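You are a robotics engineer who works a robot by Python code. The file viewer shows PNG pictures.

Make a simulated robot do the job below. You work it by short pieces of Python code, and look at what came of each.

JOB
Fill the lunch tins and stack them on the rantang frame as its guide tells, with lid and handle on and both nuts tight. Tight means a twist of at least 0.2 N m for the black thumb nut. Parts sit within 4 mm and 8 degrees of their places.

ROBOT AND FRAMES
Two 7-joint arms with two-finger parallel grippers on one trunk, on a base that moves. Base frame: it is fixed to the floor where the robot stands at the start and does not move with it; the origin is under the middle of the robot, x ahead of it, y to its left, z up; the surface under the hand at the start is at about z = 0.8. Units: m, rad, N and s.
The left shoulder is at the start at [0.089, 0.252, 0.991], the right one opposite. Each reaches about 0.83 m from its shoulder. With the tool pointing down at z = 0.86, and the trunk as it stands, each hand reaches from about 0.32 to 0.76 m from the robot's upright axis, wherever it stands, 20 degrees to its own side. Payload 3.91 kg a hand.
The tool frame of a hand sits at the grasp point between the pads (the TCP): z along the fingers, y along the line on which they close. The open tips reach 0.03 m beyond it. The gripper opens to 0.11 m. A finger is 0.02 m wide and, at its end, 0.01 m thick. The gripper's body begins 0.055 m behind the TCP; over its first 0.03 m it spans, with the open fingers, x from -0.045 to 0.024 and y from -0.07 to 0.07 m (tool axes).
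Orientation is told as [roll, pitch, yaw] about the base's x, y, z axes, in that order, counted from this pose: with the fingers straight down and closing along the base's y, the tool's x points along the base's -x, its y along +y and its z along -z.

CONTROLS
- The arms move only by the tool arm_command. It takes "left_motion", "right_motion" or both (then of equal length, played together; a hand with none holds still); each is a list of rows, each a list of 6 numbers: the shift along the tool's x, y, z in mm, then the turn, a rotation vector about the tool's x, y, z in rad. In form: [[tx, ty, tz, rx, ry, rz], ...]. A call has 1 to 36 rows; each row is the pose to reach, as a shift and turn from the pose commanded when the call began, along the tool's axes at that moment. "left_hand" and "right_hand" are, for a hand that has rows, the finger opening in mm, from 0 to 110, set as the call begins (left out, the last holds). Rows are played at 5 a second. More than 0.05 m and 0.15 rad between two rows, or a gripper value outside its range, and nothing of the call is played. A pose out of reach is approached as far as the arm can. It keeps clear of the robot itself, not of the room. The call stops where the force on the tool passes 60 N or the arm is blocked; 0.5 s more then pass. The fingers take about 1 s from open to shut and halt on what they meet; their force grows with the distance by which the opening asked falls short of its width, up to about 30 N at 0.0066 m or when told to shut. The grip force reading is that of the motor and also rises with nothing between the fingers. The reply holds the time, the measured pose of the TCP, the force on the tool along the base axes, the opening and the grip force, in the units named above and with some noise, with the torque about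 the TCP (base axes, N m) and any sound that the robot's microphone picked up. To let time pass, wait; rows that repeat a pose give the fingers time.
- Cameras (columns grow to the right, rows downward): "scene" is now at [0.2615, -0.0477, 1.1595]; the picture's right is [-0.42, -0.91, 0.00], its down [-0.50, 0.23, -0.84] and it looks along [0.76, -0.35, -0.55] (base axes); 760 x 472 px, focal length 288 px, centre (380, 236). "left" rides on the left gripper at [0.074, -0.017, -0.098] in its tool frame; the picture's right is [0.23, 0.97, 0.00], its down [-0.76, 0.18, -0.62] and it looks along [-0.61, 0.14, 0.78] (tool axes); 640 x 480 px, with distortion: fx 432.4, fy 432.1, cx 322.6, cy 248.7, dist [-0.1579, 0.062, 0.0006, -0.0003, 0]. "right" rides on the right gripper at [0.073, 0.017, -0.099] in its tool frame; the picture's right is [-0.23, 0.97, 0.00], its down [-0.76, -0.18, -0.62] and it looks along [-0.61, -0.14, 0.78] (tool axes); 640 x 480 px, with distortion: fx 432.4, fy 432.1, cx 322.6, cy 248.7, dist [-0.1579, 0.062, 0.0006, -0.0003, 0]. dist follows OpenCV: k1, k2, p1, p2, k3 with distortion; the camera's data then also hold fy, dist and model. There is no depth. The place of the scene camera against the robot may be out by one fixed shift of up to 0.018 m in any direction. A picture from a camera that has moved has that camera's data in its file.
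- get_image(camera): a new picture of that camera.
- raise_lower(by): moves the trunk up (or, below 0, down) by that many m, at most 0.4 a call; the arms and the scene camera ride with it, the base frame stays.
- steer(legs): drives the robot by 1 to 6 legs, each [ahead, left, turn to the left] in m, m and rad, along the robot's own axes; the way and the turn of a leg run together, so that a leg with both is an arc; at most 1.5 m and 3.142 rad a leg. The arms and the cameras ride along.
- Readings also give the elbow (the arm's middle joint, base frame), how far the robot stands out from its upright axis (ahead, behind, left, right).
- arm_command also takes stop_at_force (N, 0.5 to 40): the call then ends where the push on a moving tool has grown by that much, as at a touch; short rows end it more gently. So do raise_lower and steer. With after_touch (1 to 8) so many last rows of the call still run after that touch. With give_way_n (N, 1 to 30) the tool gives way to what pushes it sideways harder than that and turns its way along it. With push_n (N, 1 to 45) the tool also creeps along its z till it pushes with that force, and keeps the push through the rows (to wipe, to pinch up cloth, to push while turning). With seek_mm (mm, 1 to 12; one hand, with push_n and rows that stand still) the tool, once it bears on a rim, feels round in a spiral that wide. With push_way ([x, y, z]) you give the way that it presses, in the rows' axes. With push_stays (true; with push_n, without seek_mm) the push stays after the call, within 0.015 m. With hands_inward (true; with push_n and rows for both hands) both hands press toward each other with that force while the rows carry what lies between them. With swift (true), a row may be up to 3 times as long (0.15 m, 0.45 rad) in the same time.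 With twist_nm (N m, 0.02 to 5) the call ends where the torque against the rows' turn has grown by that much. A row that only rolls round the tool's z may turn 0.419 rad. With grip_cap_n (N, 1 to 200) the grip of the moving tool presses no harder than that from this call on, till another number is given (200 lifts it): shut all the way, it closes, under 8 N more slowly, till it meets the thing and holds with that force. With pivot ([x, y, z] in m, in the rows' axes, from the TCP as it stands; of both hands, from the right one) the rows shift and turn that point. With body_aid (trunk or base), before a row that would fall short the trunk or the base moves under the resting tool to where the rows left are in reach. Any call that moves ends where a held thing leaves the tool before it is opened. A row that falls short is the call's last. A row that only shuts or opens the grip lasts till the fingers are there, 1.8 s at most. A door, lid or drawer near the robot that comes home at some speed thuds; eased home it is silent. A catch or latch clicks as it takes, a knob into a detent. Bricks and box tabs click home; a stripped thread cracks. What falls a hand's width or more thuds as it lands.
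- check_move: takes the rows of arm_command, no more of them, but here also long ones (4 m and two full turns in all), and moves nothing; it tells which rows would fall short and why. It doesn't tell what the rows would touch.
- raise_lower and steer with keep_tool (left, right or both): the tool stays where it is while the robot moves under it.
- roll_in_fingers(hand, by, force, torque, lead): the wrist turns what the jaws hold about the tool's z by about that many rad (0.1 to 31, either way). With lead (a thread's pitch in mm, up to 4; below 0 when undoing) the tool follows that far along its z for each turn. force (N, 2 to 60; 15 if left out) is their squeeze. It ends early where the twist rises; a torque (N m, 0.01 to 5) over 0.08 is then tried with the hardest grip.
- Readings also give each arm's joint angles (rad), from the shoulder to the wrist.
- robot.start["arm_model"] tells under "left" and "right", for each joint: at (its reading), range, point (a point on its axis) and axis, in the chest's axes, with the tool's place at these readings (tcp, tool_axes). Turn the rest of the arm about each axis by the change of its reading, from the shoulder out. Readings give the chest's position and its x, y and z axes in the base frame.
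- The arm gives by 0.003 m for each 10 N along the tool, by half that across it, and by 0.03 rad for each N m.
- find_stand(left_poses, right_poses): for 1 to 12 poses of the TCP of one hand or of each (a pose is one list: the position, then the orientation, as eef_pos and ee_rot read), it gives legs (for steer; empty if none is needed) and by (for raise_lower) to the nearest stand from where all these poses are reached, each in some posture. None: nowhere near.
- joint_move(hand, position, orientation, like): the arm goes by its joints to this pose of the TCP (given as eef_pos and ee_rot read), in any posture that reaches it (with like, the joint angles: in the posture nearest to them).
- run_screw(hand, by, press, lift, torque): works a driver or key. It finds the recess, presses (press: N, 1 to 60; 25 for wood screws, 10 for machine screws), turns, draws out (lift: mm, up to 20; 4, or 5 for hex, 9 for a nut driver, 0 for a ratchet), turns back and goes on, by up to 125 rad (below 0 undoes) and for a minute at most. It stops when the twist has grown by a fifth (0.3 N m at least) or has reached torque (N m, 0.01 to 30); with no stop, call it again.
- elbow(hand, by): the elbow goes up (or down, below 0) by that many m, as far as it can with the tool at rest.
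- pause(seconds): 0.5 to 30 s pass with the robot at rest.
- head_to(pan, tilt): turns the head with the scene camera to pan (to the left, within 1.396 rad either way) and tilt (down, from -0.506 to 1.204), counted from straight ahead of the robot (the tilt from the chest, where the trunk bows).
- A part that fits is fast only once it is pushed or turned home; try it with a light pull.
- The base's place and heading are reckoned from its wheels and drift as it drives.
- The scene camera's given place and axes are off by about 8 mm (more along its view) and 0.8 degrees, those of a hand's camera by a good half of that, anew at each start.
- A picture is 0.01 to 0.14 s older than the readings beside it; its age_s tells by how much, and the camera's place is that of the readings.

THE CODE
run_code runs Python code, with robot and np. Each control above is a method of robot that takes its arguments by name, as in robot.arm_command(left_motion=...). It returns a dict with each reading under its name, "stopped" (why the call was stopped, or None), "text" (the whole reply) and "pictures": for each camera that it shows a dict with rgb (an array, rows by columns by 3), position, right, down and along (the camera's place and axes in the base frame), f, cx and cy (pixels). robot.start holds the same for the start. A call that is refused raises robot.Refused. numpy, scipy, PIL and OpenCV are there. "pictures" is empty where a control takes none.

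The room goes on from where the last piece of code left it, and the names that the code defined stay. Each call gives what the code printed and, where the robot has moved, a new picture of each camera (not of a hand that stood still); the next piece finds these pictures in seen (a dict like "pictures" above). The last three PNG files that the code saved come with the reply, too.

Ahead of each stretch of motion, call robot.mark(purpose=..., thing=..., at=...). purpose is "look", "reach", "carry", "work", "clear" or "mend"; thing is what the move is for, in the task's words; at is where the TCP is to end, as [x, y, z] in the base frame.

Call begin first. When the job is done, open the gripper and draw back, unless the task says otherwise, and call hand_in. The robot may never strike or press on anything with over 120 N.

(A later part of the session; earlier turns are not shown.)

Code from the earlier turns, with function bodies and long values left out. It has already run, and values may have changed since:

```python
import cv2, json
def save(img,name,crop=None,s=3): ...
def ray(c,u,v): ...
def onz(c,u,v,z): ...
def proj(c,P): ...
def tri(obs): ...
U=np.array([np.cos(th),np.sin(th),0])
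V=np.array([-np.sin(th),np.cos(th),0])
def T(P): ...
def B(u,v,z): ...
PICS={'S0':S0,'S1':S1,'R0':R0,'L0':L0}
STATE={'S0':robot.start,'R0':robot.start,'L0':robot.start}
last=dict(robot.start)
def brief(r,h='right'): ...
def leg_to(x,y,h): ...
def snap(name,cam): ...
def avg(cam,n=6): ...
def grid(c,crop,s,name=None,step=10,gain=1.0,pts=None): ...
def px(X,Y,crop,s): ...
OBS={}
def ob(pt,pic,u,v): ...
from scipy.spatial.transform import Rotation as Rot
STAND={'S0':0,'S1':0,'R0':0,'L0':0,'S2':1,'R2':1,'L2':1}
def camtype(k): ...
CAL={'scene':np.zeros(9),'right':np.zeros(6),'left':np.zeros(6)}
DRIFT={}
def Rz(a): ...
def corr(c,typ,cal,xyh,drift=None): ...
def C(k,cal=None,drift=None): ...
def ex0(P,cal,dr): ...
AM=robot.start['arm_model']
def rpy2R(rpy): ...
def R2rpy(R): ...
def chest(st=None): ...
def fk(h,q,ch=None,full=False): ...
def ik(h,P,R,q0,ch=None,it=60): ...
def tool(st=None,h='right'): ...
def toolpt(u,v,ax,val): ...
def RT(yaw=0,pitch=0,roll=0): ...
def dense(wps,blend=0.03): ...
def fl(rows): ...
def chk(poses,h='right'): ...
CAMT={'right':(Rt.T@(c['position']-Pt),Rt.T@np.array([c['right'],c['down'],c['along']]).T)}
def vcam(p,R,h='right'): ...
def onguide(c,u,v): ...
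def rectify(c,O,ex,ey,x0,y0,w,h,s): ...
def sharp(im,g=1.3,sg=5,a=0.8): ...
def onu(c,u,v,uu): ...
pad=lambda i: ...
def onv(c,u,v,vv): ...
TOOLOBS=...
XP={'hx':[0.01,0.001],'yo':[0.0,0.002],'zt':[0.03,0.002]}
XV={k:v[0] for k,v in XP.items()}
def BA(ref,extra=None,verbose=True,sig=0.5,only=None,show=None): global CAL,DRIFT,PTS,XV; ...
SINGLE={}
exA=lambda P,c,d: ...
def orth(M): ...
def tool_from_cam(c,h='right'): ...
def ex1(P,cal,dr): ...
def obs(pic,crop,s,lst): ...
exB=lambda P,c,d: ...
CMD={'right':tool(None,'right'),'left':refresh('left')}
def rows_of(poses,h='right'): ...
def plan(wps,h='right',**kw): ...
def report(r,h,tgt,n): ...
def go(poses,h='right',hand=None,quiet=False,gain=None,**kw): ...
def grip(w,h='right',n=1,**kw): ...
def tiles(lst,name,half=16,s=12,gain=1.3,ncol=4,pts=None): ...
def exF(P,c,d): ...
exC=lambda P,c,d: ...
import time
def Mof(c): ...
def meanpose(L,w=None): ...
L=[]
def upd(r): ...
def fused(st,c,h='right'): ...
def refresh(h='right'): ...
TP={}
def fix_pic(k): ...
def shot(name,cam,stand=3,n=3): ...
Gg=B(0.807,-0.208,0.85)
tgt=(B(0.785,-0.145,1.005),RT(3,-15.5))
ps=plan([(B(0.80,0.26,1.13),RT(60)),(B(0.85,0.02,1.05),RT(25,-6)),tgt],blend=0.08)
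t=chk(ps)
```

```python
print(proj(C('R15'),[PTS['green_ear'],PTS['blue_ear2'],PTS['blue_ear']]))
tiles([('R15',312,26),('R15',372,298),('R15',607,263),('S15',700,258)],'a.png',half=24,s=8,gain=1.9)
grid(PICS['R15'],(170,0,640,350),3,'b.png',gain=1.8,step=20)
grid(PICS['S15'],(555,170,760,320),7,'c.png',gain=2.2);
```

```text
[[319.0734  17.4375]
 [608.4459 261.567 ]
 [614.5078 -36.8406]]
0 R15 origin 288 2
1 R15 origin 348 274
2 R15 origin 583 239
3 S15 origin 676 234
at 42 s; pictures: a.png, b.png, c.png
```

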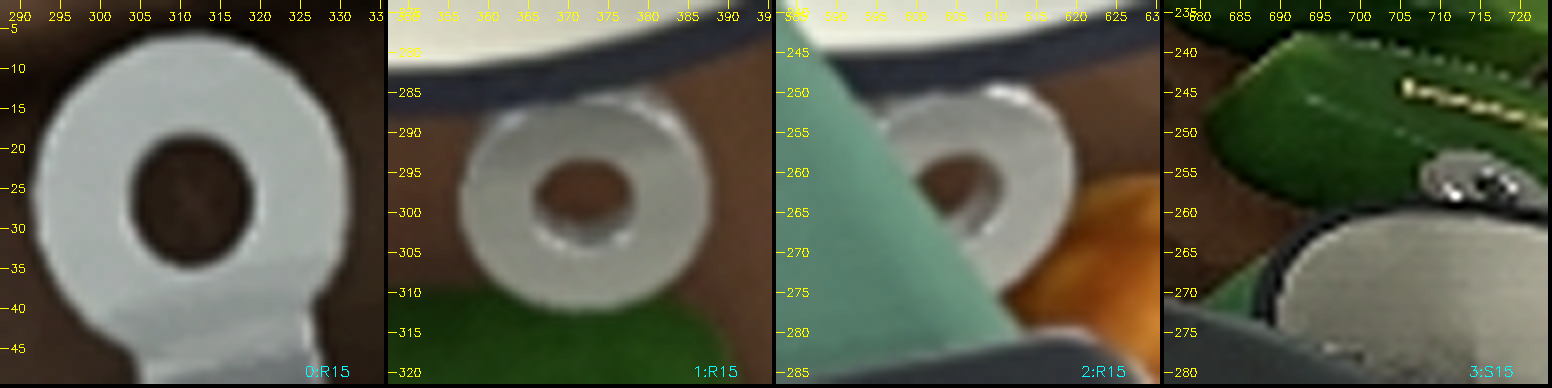

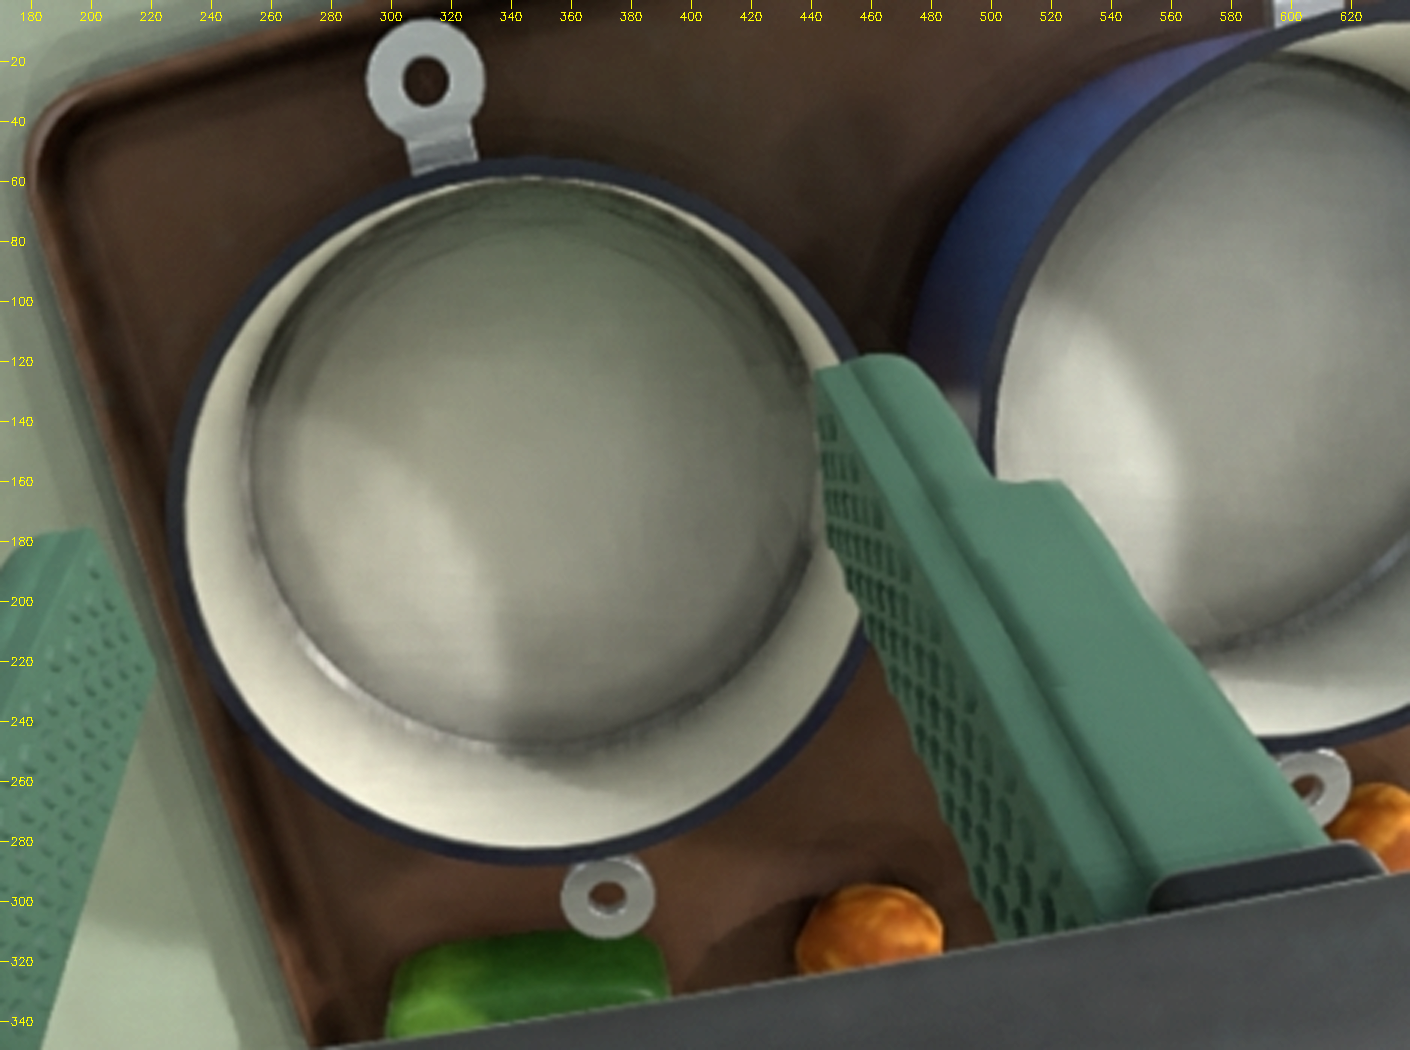

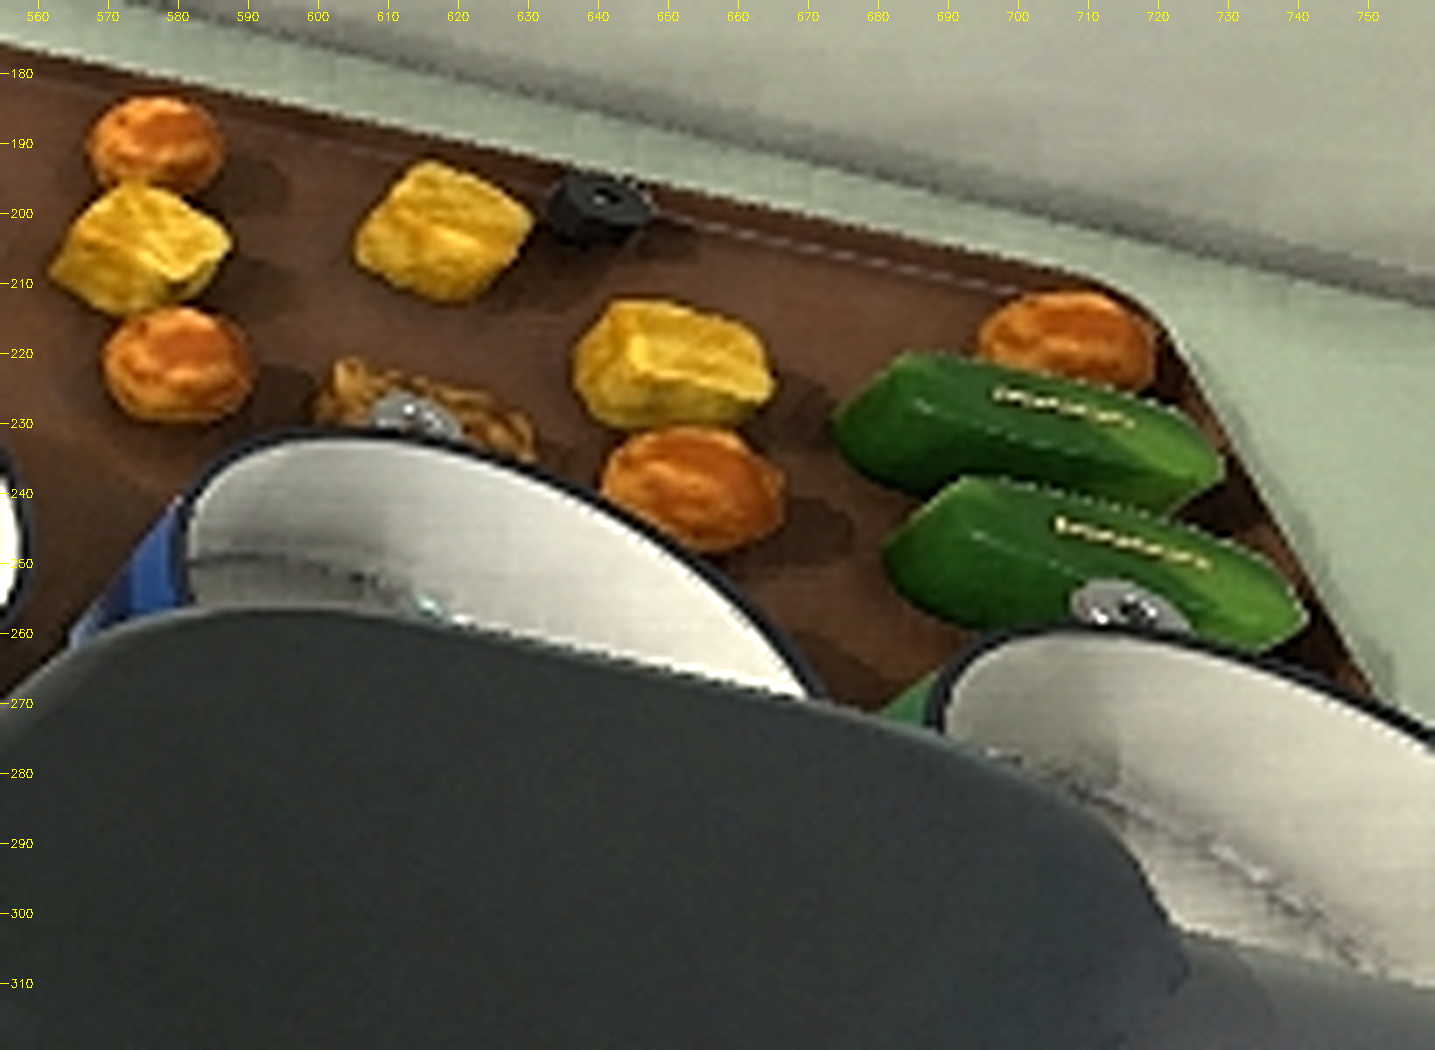

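```python
from scipy.sparse import lil_matrix
PN={}
def C(k,cal=None,drift=None,pn=None):
    cal=cal or CAL; drift=DRIFT if drift is None else drift; t=camtype(k)
    c=cal[t].copy(); n=PN.get(k) if pn is None else pn
    if n is not None: c[:6]+=n
    return corr(PICS[k],t,c,STATE[k]['robot x, y, heading'],drift.get(STAND[k]))
CONS=[]   # (names, function of their values -> residuals)
def same_z(a,b,s): CONS.append(((a,b),lambda A,B_,s=s:[(A[2]-B_[2])/s]))
def same_xy(a,b,s): CONS.append(((a,b),lambda A,B_,s=s:list((A[:2]-B_[:2])/s)))
def apart(a,b,s=0.0002): CONS.append(((a,b,'D'),lambda A,B_,D,s=s:[(np.linalg.norm(A-B_)-D)/s]))
XP['D']=[0.172,0.002]; XV['D']=0.172
for a in ['red_ear','blue_ear','green_ear','red_ear2','white_ear2','blue_ear2','green_ear2']: same_z(a,'white_ear',0.0003)
for a,b in [('rod_l_top','rod_r_top'),('hl','hr'),('g_br','g_bl'),('g_tl','g_tr'),('hhole_l','hhole_r'),('nut1','nut2'),('g_foot','g_br'),('Rb_top','Rf_top'),('Rb_foot','Rf_foot'),('Rb_top','rod_r_top'),('Rb_foot','rod_r_base')]: same_z(a,b,0.0004)
for a,b in [('rod_r_top','rod_r_base'),('Rb_top','Rb_foot'),('Rf_top','Rf_foot')]: same_xy(a,b,0.0002)
for a,b in [('red_ear','red_ear2'),('white_ear','white_ear2'),('blue_ear','blue_ear2'),('green_ear','green_ear2'),('hhole_l','hhole_r'),('Rb_top','Rf_top'),('rod_l_top','rod_r_top')]: apart(a,b)
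def BA(ref=3,show=None,sig=0.45,verbose=True,iters=6):
    global CAL,DRIFT,PTS,XV,PN,COV,IDX
    names=[n for n,o in OBS.items() if len(o)>1 or n in SINGLE]
    keys=sorted({k for n in names for k in OBS[n]}|{t[0] for t in TOOLOBS})
    st=sorted({STAND[k] for k in keys}-{ref})
    V_={}; PR={}
    V_['cal_scene']=CAL['scene']; PR['cal_scene']=(0,np.array([.005,.005,.01,.009,.009,.009,.008,.008,.008]))
    for h in ['right','left']: V_['cal_'+h]=CAL[h]; PR['cal_'+h]=(0,np.array([.003,.003,.006,.006,.006,.006]))
    for s in st: V_[f'dr{s}']=DRIFT.get(s,np.zeros(3)); PR[f'dr{s}']=(0,np.ones(3)*0.01)
    for k in keys: V_['pn'+k]=PN.get(k,np.zeros(6)); PR['pn'+k]=(0,np.array([.0006]*3+[.0012]*3))
    for k in XP: V_[k]=np.array([XV.get(k,XP[k][0])]); PR[k]=(XP[k][0],np.array([XP[k][1]]))
    for n in names:
        o=OBS[n]; V_[n]=PTS[n] if n in PTS else (tri([(C(k),*uv) for k,uv in o.items()])[0] if len(o)>1 else onz(C(list(o)[0]),*list(o.values())[0],SINGLE[n]))
    V_={k:np.array(v,float) for k,v in V_.items()}
    IDX={};N=0
    for k,v in V_.items(): IDX[k]=slice(N,N+len(v)); N+=len(v)
    def cam(k,cal,pn,dr=None):
        c=cal.copy(); c[:6]+=pn; return corr(PICS[k],camtype(k),c,STATE[k]['robot x, y, heading'],dr)
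    byk={k:[n for n in names if k in OBS[n]] for k in keys}
    def num(f,args,eps=1e-6):
        r=np.ravel(f(*args)); Js=[]
        for i,a in enumerate(args):
            J=np.zeros((len(r),len(a)))
            for j in range(len(a)):
                b=a.copy(); b[j]+=eps; J[:,j]=(np.ravel(f(*args[:i],b,*args[i+1:]))-r)/eps
            Js.append(J)
        return r,Js
    for it in range(iters):
        H=np.zeros((N,N)); g=np.zeros(N); D={}
        def add(vs,r,Js,robust=False):
            w=1/np.sqrt(1+(r/2.0)**2) if robust else np.ones(len(r))
            for a,Ja in zip(vs,Js):
                g[IDX[a]]+=Ja.T@(w*r)
                for b,Jb in zip(vs,Js): H[IDX[a],IDX[b]]+=Ja.T@(w[:,None]*Jb)
        for k in keys:
            if not byk[k]: continue
            vs=['cal_'+camtype(k),'pn'+k]+([f'dr{STAND[k]}'] if STAND[k]!=ref else [])
            X=np.array([V_[n] for n in byk[k]]); uv=np.array([OBS[n][k] for n in byk[k]])
            r,Js=num(lambda *a:(proj(cam(k,*a),X)-uv)/sig,[V_[v] for v in vs])
            c=cam(k,*[V_[v] for v in vs]); p0=proj(c,X); Jp=np.stack([(proj(c,X+1e-6*e)-p0)/1e-6/sig for e in np.eye(3)],2)
            D[k]=dict(zip(byk[k],p0-uv))
            for i,n in enumerate(byk[k]): add(vs+[n],r[2*i:2*i+2],[J[2*i:2*i+2] for J in Js]+[Jp[i]],True)
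        TR=[]
        for k,(sx,sy),uv in TOOLOBS:
            p,R=TP[k] if k in TP else STATE[k].get('right_raw',tool(STATE[k])); w=STATE[k]['right_grip_width']
            vs=['cal_'+camtype(k),'hx','yo','zt']+(['pn'+k] if k not in TP else [])
            f=lambda cal,hx,yo,zt,pn=np.zeros(6):(proj(cam(k,cal,pn),p+R@np.array([sx*hx[0],sy*(w/2+yo[0]),zt[0]]))[0]-uv)/(0.6 if k in TP else 1.2)
            r,Js=num(f,[V_[v] for v in vs]); add(vs,r,Js,True); TR+=list(r)
        for vs,f in CONS:
            if all(v in V_ for v in vs):
                r,Js=num(lambda *a:f(*[x if len(x)>1 else x[0] for x in a]),[V_[v] for v in vs]); add(vs,r,Js)
        for k,(m,s) in PR.items(): add([k],(V_[k]-m)/s,[np.diag(1/s)])
        dx=-np.linalg.solve(H+1e-3*np.eye(N),g)
        for k in V_: V_[k]=V_[k]+dx[IDX[k]]
        if np.abs(dx).max()<2e-5: break
    COV=np.linalg.inv(H+1e-3*np.eye(N)); sd=np.sqrt(np.diag(COV))
    CAL={t:V_['cal_'+t] for t in CAL}; DRIFT={s:V_[f'dr{s}'] for s in st}; PN={k:V_['pn'+k] for k in keys}
    XV={k:float(V_[k][0]) for k in XP}; PTS={n:V_[n] for n in names}
    if verbose:
        print('scene',CAL['scene'],'right',CAL['right'],'sd',sd[IDX['cal_right']],{k:round(v,4) for k,v in XV.items()})
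        print('rms px',np.sqrt(np.mean([e@e/2 for d in D.values() for e in d.values()])).round(2),'tool',np.abs(TR).max().round(1),'big pn',{k:(v/PR['pn'+k][1]).round(1).tolist() for k,v in PN.items() if np.abs(v/PR['pn'+k][1]).max()>2})
        for n in names:
            if show is None or any(n.startswith(a) for a in show): print(n,T(PTS[n]),(1000*sd[IDX[n]]).round(1),{k:tuple(np.round(D[k][n],1).tolist()) for k in OBS[n]})
ob('green_ear','R15',311.4,26.5); ob('green_ear2','R15',372.0,298.8); ob('blue_ear2','R15',605.3,262.8)
ob('green_ear2','S15',716,256.4); ob('blue_ear2','S15',613.7,230); ob('nut2','S15',640.3,197.8)
ob('Rb_foot','R13',319.6,46.3); ob('g_foot','R13',109.5,192.5)
t0=time.time(); BA(show=['R','green','blue','white','red','nut','g_foot','rod_r']); print(time.time()-t0)
```

```text
scene [ 0.007   0.0026 -0.0101 -0.0026  0.0138 -0.0021  0.0048 -0.0027  0.0014] right [ 0.0012  0.0003  0.0093 -0.0113 -0.0059  0.0009] sd [0.0002 0.0009 0.0013 0.0012 0.0014 0.001 ] {'hx': 0.0097, 'yo': 0.0012, 'zt': 0.0301, 'D': 0.1721}
rms px 0.31 tool 0.8 big pn {}
red_ear [0.6914 0.3405 0.8552] [0.9 0.6 1.6] {'S0': (-0.0, -0.3), 'S1': (-0.1, -0.1), 'S2': (0.1, -0.0), 'L0': (-0.0, 0.1), 'S10': (-0.0, -0.0), 'S11': (0.1, 0.2)}
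white_ear [0.7013 0.177  0.8553] [0.7 0.6 1.6] {'S0': (0.3, 0.0), 'S1': (-0.3, 0.0), 'S2': (0.2, 0.3), 'R0': (0.5, 0.6), 'S10': (0.0, 0.3), 'S11': (1.0, -0.3)}
blue_ear [0.7172 0.0067 0.8555] [0.8 0.7 1.6] {'S0': (0.0, 0.2), 'S1': (-0.2, -0.3), 'R0': (-0.3, -0.6)}
green_ear [ 0.7214 -0.1492  0.8552] [0.7 0.7 1.6] {'S0': (0.1, 0.1), 'R0': (-0.3, 0.3), 'R15': (0.2, -0.2)}
rod_r_top [1.0421 0.6765 1.0574] [1.1 0.9 1.6] {'S0': (0.0, 0.3), 'S1': (0.3, 0.2), 'S3': (0.1, -0.2), 'R6': (0.2, 0.3)}
g_foot [0.9045 0.5528 0.8048] [1.2 0.7 1.8] {'S0': (0.2, -1.2), 'S1': (-0.1, 0.1), 'S10': (-0.0, -0.2), 'S11': (0.2, -0.8), 'R14': (0.4, -0.1), 'R13': (0.1, -0.1)}
rod_r_base [1.0422 0.6765 0.8081] [1.1 0.9 1.9] {'S0': (-0.3, -0.2), 'S1': (-0.1, -1.0), 'R6': (-0.2, -0.4), 'R7': (-0.1, -0.2)}
nut1 [0.942  0.3902 0.8213] [0.9 0.7 1.7] {'R4': (0.2, -0.2), 'S2': (0.1, 0.6), 'S10': (0.1, -0.2), 'S11': (0.1, -0.0), 'R9': (0.0, -0.1), 'R14': (-0.1, 0.0)}
red_ear2 [0.8632 0.3509 0.8554] [1.  0.8 1.6] {'S10': (0.1, 0.2), 'S11': (-0.1, 0.1)}
white_ear2 [0.873  0.1878 0.8553] [0.8 0.8 1.6] {'S10': (0.1, -0.4), 'S11': (-0.1, 0.0)}
blue_ear2 [0.8889 0.0178 0.8555] [0.8 0.7 1.6] {'S10': (-0.1, -0.1), 'S11': (-0.8, 0.4), 'R15': (-0.3, 0.1), 'S15': (-0.1, -0.2)}
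nut2 [ 1.0712 -0.0674  0.8211] [1.  1.2 1.8] {'S10': (-0.2, -0.4), 'S11': (0.3, -0.3), 'R10': (0.2, -0.3), 'S15': (0.3, -0.1)}
Rb_top [0.699  0.5036 1.0576] [0.6 0.5 1.6] {'R14': (0.4, -0.3), 'S14': (-0.1, -0.6)}
Rf_top [0.5268 0.5042 1.0577] [0.6 0.7 1.6] {'R14': (-0.3, -0.1), 'S14': (-0.1, -0.2)}
Rb_foot [0.699  0.5036 0.8082] [0.6 0.6 1.9] {'R14': (0.3, 0.1), 'S14': (0.4, 0.1), 'R13': (-0.3, 0.1)}
Rf_foot [0.5268 0.5042 0.8082] [0.6 0.7 1.9] {'R14': (0.0, 0.2), 'S14': (0.2, 0.5)}
green_ear2 [ 0.8932 -0.1392  0.8553] [0.7 0.8 1.6] {'R15': (0.1, 0.2), 'S15': (0.0, 0.3)}
0.8867299556732178
at 42 s; pictures: none, as the robot has not moved
```

```python
def edge_ring(c,ctr,z,r0,r1,angs,kind='dark_out'):
    """radial edge search on the plane z; returns points"""
    img=cv2.cvtColor(c['rgb'],cv2.COLOR_RGB2GRAY).astype(np.float32); out=[]
    rs=np.arange(r0,r1,0.0001)
    for a in angs:
        P=np.array([ctr[0],ctr[1],z])+rs[:,None]*(np.cos(a)*U+np.sin(a)*V)
        uv=proj(c,P).astype(np.float32); pr=cv2.remap(img,uv[None,:,0],uv[None,:,1],cv2.INTER_CUBIC)[0]
        g=np.gradient(cv2.GaussianBlur(pr[None],(0,0),3)[0]); i=np.argmin(g) if kind=='dark_out' else np.argmax(g)
        out.append((np.degrees(a),rs[i],g[i]))
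    return np.array(out)
ctr=(PTS['green_ear']+PTS['green_ear2'])/2
for z in [0.862,0.866]:
    e=edge_ring(C('R15'),ctr,z,0.062,0.072,np.radians(np.arange(-170,180,30))); print(z,np.round(e[:,1]*1000,1))
for uv in [(224.5,168),(347,52),(347,288),(240,95),(250,240),(420,265)]: print(1000*np.linalg.norm((onz(C('R15'),*uv,0.865)-ctr)[:2]).round(5))
def tinpose(a,b):
    d=T(PTS[b]-PTS[a]); return (PTS[a]+PTS[b])/2,np.degrees(np.arctan2(d[1],d[0]))
ctr,yaw=tinpose('green_ear','green_ear2'); print(T(ctr),yaw)
```

```text
0.862 [67.1 67.2 67.5 67.7 67.8 67.7 67.8 67.7 66.6 70.8 67.1 67.1]
0.866 [67.  66.8 66.5 66.2 65.9 65.6 65.8 65.9 65.9 70.3 66.8 67.1]
70.84
70.15
70.49
75.78999999999999
69.85
71.05
[ 0.8073 -0.1442  0.8553] 3.333184643310634
at 42 s; pictures: none, as the robot has not moved
```

```python
Rg=RT(yaw); G=ctr-0.0685*Rg[:,1]; G[2]=0.861
robot.mark(purpose="reach", thing="green tin", at=[*G])
ps=plan([(G+[0,0,0.06],Rg),(G,Rg)],v=0.03,blend=0.02)
t=chk(ps); print(len(ps),t)
if t.startswith('every'):
    r=go(ps,hand=24); shot('R16','right',3,3)
    def circ(ctr,rad,z,n=72): return [np.array([ctr[0],ctr[1],z])+rad*(np.cos(a)*U+np.sin(a)*V) for a in np.arange(n)*2*np.pi/n]
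    grid(PICS['R16'],(100,0,640,380),2,'a.png',gain=1.6,step=20,pts=proj(C('R16'),circ(ctr,0.0668,0.8645)+circ(ctr,0.0703,0.8645)))
```

```text
9 right hand would fall short: row 5, 6, 7, 8, 9 (row 5: joint 2, 6 at its end (1 is at the shoulder); short by 0.023 m and 0.052 rad; another posture of the arm reaches the last pose; with body_aid the robot looks for a place from which the rows are in reach)
at 42 s; pictures: scene
```

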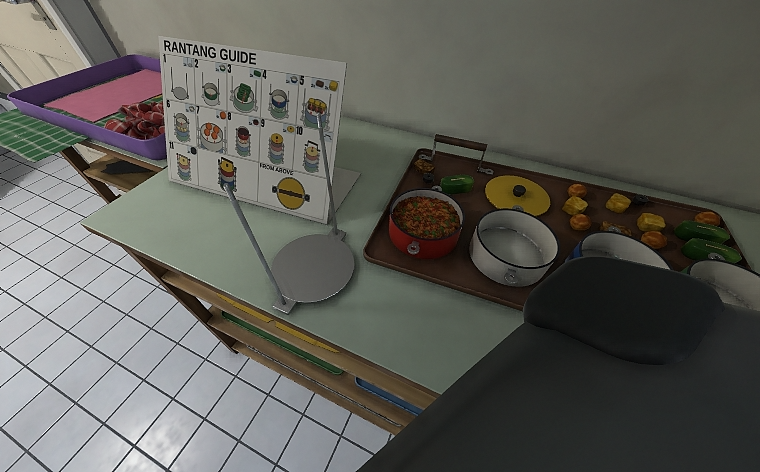

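```python
def ik_free(h,P,R,q0,it=30):
    q=np.array(q0,float)
    for k in range(it):
        p,r,pts,axs=fk(h,q,None,True); e=np.concatenate([P-p,0.2*Rot.from_matrix(R@r.T).as_rotvec()])
        J=np.vstack([np.cross(axs,p-pts).T,0.2*axs.T])
        if np.linalg.norm(e)<1e-4: break
        dq=J.T@np.linalg.solve(J@J.T+1e-5*np.eye(6),e); q+=dq*min(1,0.3/np.abs(dq).max())
    return q,J,pts,np.linalg.norm(e)
def swivel(h,P,R,q0,n=14,step=0.2):
    rg=np.array(AM[h]['range']); q,J,pts,e=ik_free(h,P,R,q0); out=[]
    n0=np.linalg.svd(J)[2][-1]
    for sgn in [-1,1]:
        qq=q.copy(); d=sgn*n0; L=[]
        for i in range(n):
            qq,JJ,pp,e=ik_free(h,P,R,qq+step*d); dn=np.linalg.svd(JJ)[2][-1]; d=dn*np.sign(dn@d)
            L.append((qq.copy(),T(pp[3])))
        out=L[::-1]+[(q,T(pts[3]))] if sgn<0 else out+L
    for qq,el in out: print('  ',qq.round(2),el.round(2),'margin',np.minimum(qq-rg[:,0],rg[:,1]-qq).min().round(2))
q0=last['right_joint angles']
print('now'); swivel('right',*CMD['right'],q0,n=12,step=0.3)
print('pre'); swivel('right',G+[0,0,0.06],Rg,q0,n=12,step=0.3)
print('G'); swivel('right',G,Rg,q0,n=12,step=0.3)
```

```text
now
   [-0.38  2.61 -1.81  1.91  3.94 -1.32 -1.36] [0.75 0.15 1.26] margin -1.07
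   [-0.2   2.64 -1.77  1.91  3.79 -1.21 -1.23] [0.73 0.12 1.3 ] margin -0.92
   [-0.03  2.67 -1.73  1.91  3.62 -1.12 -1.07] [0.71 0.1  1.33] margin -0.76
   [ 0.14  2.69 -1.69  1.91  3.45 -1.06 -0.91] [0.68 0.07 1.36] margin -0.58
   [ 0.29  2.7  -1.64  1.91  3.26 -1.03 -0.74] [0.66 0.03 1.37] margin -0.4
   [ 0.44  2.71 -1.6   1.91  3.08 -1.03 -0.57] [ 0.64 -0.    1.38] margin -0.22
   [ 0.6   2.71 -1.55  1.91  2.9  -1.05 -0.4 ] [ 0.62 -0.04  1.38] margin -0.14
   [ 0.76  2.7  -1.51  1.91  2.72 -1.1  -0.23] [ 0.6  -0.08  1.37] margin -0.14
   [ 0.92  2.69 -1.46  1.91  2.55 -1.18 -0.07] [ 0.58 -0.12  1.36] margin -0.12
   [ 1.1   2.67 -1.41  1.91  2.39 -1.28  0.07] [ 0.56 -0.16  1.33] margin -0.1
   [ 1.28  2.64 -1.37  1.91  2.25 -1.41  0.19] [ 0.55 -0.19  1.3 ] margin -0.07
   [ 1.48  2.6  -1.33  1.91  2.13 -1.56  0.3 ] [ 0.55 -0.22  1.25] margin -0.04
   [ 1.67  2.56 -1.3   1.91  2.02 -1.73  0.39] [ 0.55 -0.25  1.21] margin 0.01
   [ 1.88  2.51 -1.28  1.91  1.92 -1.9   0.46] [ 0.55 -0.26  1.15] margin 0.06
   [ 2.09  2.46 -1.27  1.91  1.82 -2.08  0.52] [ 0.56 -0.26  1.1 ] margin -0.07
   [ 2.3   2.41 -1.28  1.91  1.73 -2.25  0.57] [ 0.58 -0.26  1.05] margin -0.25
   [ 2.52  2.36 -1.3   1.91  1.64 -2.43  0.6 ] [ 0.6  -0.24  1.01] margin -0.42
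   [ 2.73  2.32 -1.33  1.91  1.53 -2.6   0.6 ] [ 0.63 -0.22  0.97] margin -0.59
   [ 2.94  2.29 -1.37  1.91  1.41 -2.75  0.57] [ 0.65 -0.19  0.95] margin -0.74
   [ 3.11  2.27 -1.41  1.91  1.24 -2.87  0.47] [ 0.67 -0.17  0.93] margin -0.86
   [ 3.23  2.26 -1.44  1.91  1.04 -2.95  0.32] [ 0.68 -0.15  0.92] margin -0.94
   [ 3.31  2.26 -1.47  1.91  0.83 -2.99  0.14] [ 0.69 -0.14  0.92] margin -0.98
   [ 3.37  2.25 -1.48  1.91  0.61 -3.01 -0.05] [ 0.69 -0.13  0.91] margin -1.01
   [ 3.41  2.25 -1.49  1.91  0.39 -3.03 -0.26] [ 0.7  -0.12  0.91] margin -1.02
   [ 3.44  2.25 -1.5   1.91  0.18 -3.03 -0.46] [ 0.7  -0.12  0.91] margin -1.03
pre
   [ 0.11  2.42 -1.8   1.87  3.96 -0.83 -1.4 ] [0.74 0.02 1.3 ] margin -1.09
   [ 0.27  2.45 -1.8   1.87  3.77 -0.74 -1.26] [ 0.71 -0.01  1.32] margin -0.91
   [ 0.41  2.47 -1.8   1.87  3.57 -0.68 -1.1 ] [ 0.69 -0.03  1.33] margin -0.71
   [ 0.53  2.5  -1.79  1.87  3.36 -0.65 -0.93] [ 0.67 -0.06  1.34] margin -0.5
   [ 0.65  2.52 -1.79  1.87  3.15 -0.63 -0.76] [ 0.65 -0.08  1.34] margin -0.29
   [ 0.77  2.54 -1.77  1.87  2.94 -0.64 -0.58] [ 0.63 -0.1   1.34] margin -0.08
   [ 0.89  2.56 -1.76  1.87  2.73 -0.68 -0.41] [ 0.61 -0.13  1.33] margin 0.01
   [ 1.02  2.58 -1.74  1.87  2.53 -0.74 -0.25] [ 0.59 -0.15  1.32] margin -0.01
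   [ 1.17  2.6  -1.71  1.87  2.34 -0.82 -0.1 ] [ 0.57 -0.18  1.3 ] margin -0.03
   [ 1.33  2.61 -1.68  1.87  2.16 -0.94  0.02] [ 0.55 -0.21  1.28] margin -0.05
   [ 1.51  2.63 -1.64  1.87  2.   -1.09  0.12] [ 0.53 -0.23  1.24] margin -0.06
   [ 1.69  2.64 -1.6   1.87  1.85 -1.25  0.18] [ 0.52 -0.25  1.2 ] margin -0.07
   [ 1.89  2.64 -1.56  1.87  1.72 -1.43  0.22] [ 0.51 -0.27  1.15] margin -0.07
   [ 2.08  2.63 -1.51  1.87  1.6  -1.61  0.24] [ 0.51 -0.27  1.1 ] margin -0.07
   [ 2.28  2.62 -1.47  1.87  1.48 -1.8   0.23] [ 0.52 -0.27  1.04] margin -0.05
   [ 2.47  2.6  -1.43  1.87  1.35 -1.98  0.2 ] [ 0.53 -0.26  1.  ] margin -0.03
   [ 2.66  2.57 -1.4   1.87  1.2  -2.14  0.15] [ 0.55 -0.24  0.95] margin -0.14
   [ 2.84  2.55 -1.37  1.87  1.04 -2.29  0.06] [ 0.57 -0.21  0.92] margin -0.28
   [ 3.    2.52 -1.36  1.87  0.86 -2.41 -0.06] [ 0.59 -0.19  0.9 ] margin -0.4
   [ 3.15  2.49 -1.35  1.87  0.67 -2.5  -0.21] [ 0.61 -0.16  0.88] margin -0.49
   [ 3.27  2.47 -1.34  1.87  0.46 -2.56 -0.37] [ 0.63 -0.14  0.87] margin -0.55
   [ 3.39  2.45 -1.34  1.87  0.25 -2.59 -0.54] [ 0.65 -0.12  0.86] margin -0.58
   [ 3.5   2.43 -1.34  1.87  0.04 -2.6  -0.72] [ 0.67 -0.1   0.86] margin -0.6
   [ 3.61  2.41 -1.34  1.87 -0.18 -2.6  -0.89] [ 0.68 -0.08  0.86] margin -0.64
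   [ 3.73  2.39 -1.35  1.87 -0.39 -2.57 -1.07] [ 0.7  -0.06  0.87] margin -0.76
G
   [ 0.23  2.31 -1.75  1.87  3.91 -0.64 -1.37] [ 0.74 -0.02  1.29] margin -1.05
   [ 0.38  2.33 -1.77  1.87  3.71 -0.57 -1.22] [ 0.72 -0.05  1.3 ] margin -0.85
   [ 0.51  2.35 -1.79  1.87  3.51 -0.52 -1.05] [ 0.7  -0.07  1.3 ] margin -0.64
   [ 0.62  2.37 -1.8   1.87  3.3  -0.5  -0.88] [ 0.69 -0.09  1.31] margin -0.43
   [ 0.73  2.39 -1.81  1.87  3.08 -0.5  -0.7 ] [ 0.67 -0.11  1.31] margin -0.22
   [ 0.84  2.4  -1.82  1.87  2.87 -0.51 -0.52] [ 0.66 -0.13  1.3 ] margin -0.0
   [ 0.95  2.43 -1.82  1.87  2.65 -0.55 -0.35] [ 0.64 -0.15  1.3 ] margin 0.14
   [ 1.07  2.45 -1.82  1.87  2.45 -0.61 -0.18] [ 0.62 -0.17  1.29] margin 0.11
   [ 1.22  2.48 -1.82  1.87  2.25 -0.7  -0.04] [ 0.6  -0.19  1.27] margin 0.09
   [ 1.38  2.51 -1.81  1.87  2.07 -0.81  0.08] [ 0.58 -0.22  1.25] margin 0.05
   [ 1.56  2.55 -1.79  1.87  1.91 -0.96  0.16] [ 0.55 -0.24  1.22] margin 0.02
   [ 1.75  2.58 -1.76  1.87  1.77 -1.13  0.21] [ 0.53 -0.26  1.18] margin -0.01
   [ 1.94  2.61 -1.72  1.87  1.64 -1.31  0.24] [ 0.52 -0.27  1.13] margin -0.04
   [ 2.14  2.63 -1.68  1.87  1.51 -1.49  0.24] [ 0.51 -0.27  1.08] margin -0.06
   [ 2.33  2.64 -1.64  1.87  1.39 -1.67  0.22] [ 0.51 -0.27  1.02] margin -0.08
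   [ 2.52  2.65 -1.59  1.87  1.26 -1.85  0.17] [ 0.51 -0.25  0.97] margin -0.09
   [ 2.71  2.65 -1.54  1.87  1.12 -2.01  0.1 ] [ 0.53 -0.23  0.93] margin -0.09
   [ 2.89  2.64 -1.5   1.87  0.96 -2.16  0.  ] [ 0.55 -0.2   0.9 ] margin -0.15
   [ 3.05  2.63 -1.46  1.87  0.78 -2.28 -0.12] [ 0.57 -0.18  0.87] margin -0.27
   [ 3.2   2.61 -1.43  1.87  0.59 -2.36 -0.27] [ 0.59 -0.15  0.85] margin -0.36
   [ 3.33  2.59 -1.4   1.87  0.39 -2.42 -0.43] [ 0.61 -0.12  0.84] margin -0.41
   [ 3.45  2.58 -1.38  1.87  0.18 -2.45 -0.6 ] [ 0.63 -0.1   0.83] margin -0.49
   [ 3.57  2.56 -1.36  1.87 -0.03 -2.46 -0.77] [ 0.65 -0.07  0.83] margin -0.61
   [ 3.7   2.53 -1.34  1.87 -0.24 -2.45 -0.95] [ 0.67 -0.05  0.83] margin -0.73
   [ 3.83  2.51 -1.33  1.87 -0.44 -2.41 -1.11] [ 0.69 -0.02  0.84] margin -0.86
at 42 s; pictures: none, as the robot has not moved
```

```python
for pit in [-6,-9,-12,-15]:
    Rg=RT(yaw,pit)
    ps=plan([(G+[0,0,0.05],Rg),(G,Rg)],v=0.03,blend=0.02)
    ps2=plan([(G+[0,0,0.075],Rg),(B(0.84,-0.05,1.0),RT(yaw,pit)),(B(0.78,0.25,1.09),RT(0,pit)),(B(0.613,0.435,1.085),RT(0,pit)),(B(0.613,0.435,0.86),RT(0,pit))],v=0.05,start=ps[-1],ease=(1,1))
    print(pit,len(ps),len(ps2),chk((ps+ps2)[:36]))
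```

```text
-6 8 21 right hand would fall short: row 6, 7, 8 (row 6: joint 2, 6 at its end (1 is at the shoulder); short by 0.023 m and 0.0 rad; another posture of the arm reaches the last pose; with body_aid the robot looks for a place from which the rows are in reach)
-9 8 21 every row is in reach
-12 8 21 every row is in reach
-15 8 21 every row is in reach
at 42 s; pictures: scene
```

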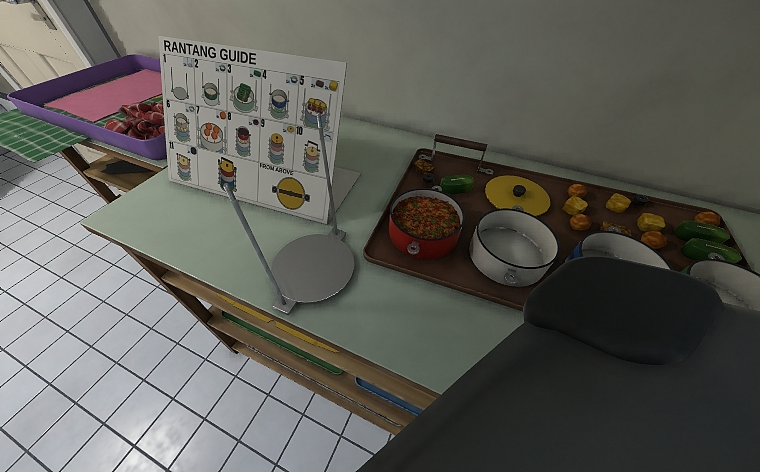

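```python
def circ(ctr,rad,z,n=72): return [np.array([ctr[0],ctr[1],z])+rad*(np.cos(a)*U+np.sin(a)*V) for a in np.arange(n)*2*np.pi/n]
Rg=RT(yaw,-11)
ps=plan([(G+[0,0,0.055],Rg),(G,Rg)],v=0.03,blend=0.02)
t=chk(ps); print(len(ps),t)
if t.startswith('every'):
    r=go(ps,hand=24); shot('R16','right',3,3)
    grid(PICS['R16'],(100,0,640,380),2,'a.png',gain=1.6,step=20,pts=proj(C('R16'),circ(ctr,0.0668,0.8645)+circ(ctr,0.0703,0.8645)))
```

```text
9 every row is in reach
stopped: stopped in row 9 (right hand): the force on the tool passed its limit at 64 N (the readings are from after the stop); the commanded pose is now the measured one | t 44.2 F [0.2 1.8 0.6] M [0.02 0.01 0.01] w 0.0239 ff 0.1 | q [1.813, 2.513, -1.663, 1.761, 1.759, -1.457, 0.223] elbow [ 0.556 -0.261  1.164]
  T [ 0.8118 -0.22    0.8886] err mm [ 0.5 -7.4 27.6] deg [-2.09 -0.77 -0.83] rows 9 read-cam [-0.   0.7 -0.2] chest z 1.1008
   ['stops so far: 1, the hardest at 64 N']
at 45 s; hardest force stop 64 N; pictures: scene, right, a.png
```

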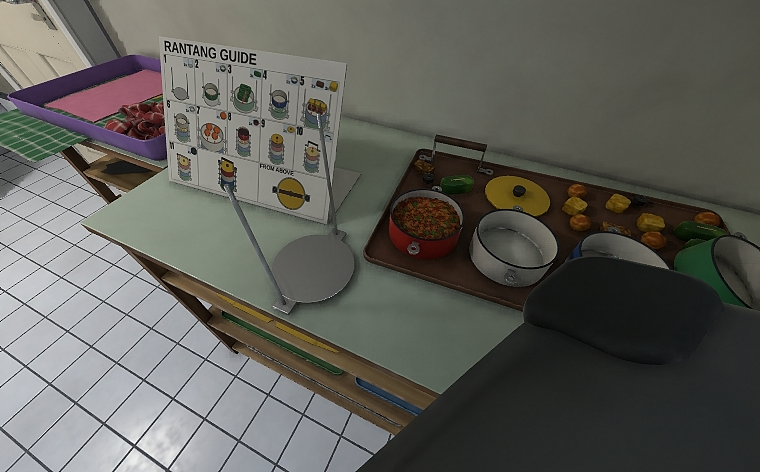

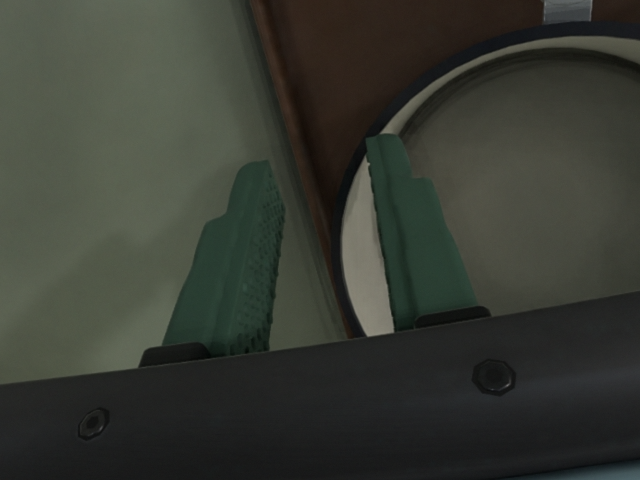

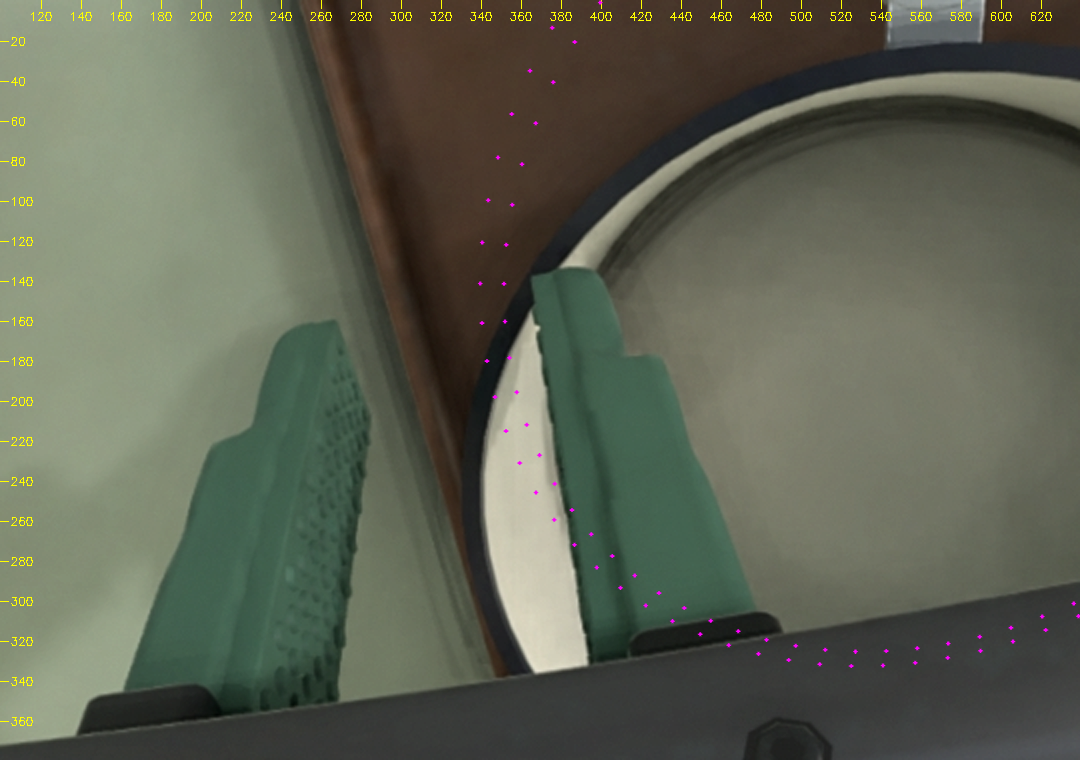

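```python
print(r['text'])
shot('S16','scene',3,4)
grid(PICS['S16'],(590,180,760,330),8,'a.png',gain=2.2)
grid(PICS['R16'],(240,0,640,360),3,'b.png',gain=1.8,step=20);
```

```text
time: 44.2
left_eef_pos: [0.6315, 0.4143, 1.1963]
left_ee_rot: [-0.002, -0.001, 0.627]
left_force: [0.3, 0.1, 0.1]
left_ft_torque: [-0.02, -0.03, -0.04]
left_grip_width: 0.1101
left_finger_force: 0.0
left_joint angles: [2.583, 0.276, -1.417, 1.14, 1.904, -2.009, 0.977]
left_elbow: [0.3639, 0.4843, 1.2481]
right_eef_pos: [0.6468, -0.5374, 0.8884]
right_ee_rot: [-0.04, 0.18, -0.394]
right_force: [0.9, 1.6, 0.6]
right_ft_torque: [0.02, 0.0, 0.01]
right_grip_width: 0.0239
right_finger_force: 0.1
right_joint angles: [1.813, 2.513, -1.663, 1.761, 1.759, -1.457, 0.223]
right_elbow: [0.3975, -0.4685, 1.1639]
right joints allow a turn about the tool's z of: [3.316, -3.142]
trunk travel left (down, up): [-0.356, 0.158]
robot x, y, heading: [0.2582, 0.0152, 0.629]
stands out: [0.59, 0.305, 0.389, 0.758]
chest position: [0.3003, 0.0473, 1.1008]
chest axes: [[0.6994, 0.5052, -0.5056], [-0.586, 0.8103, -0.001], [0.4092, 0.297, 0.8628]]
head pan, tilt: [-0.62, 0.848]
stops so far: 1, the hardest at 64 N
stopped in row 9 (right hand): the force on the tool passed its limit at 64 N (the readings are from after the stop); the commanded pose is now the measured one
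at 45 s; pictures: a.png, b.png
```

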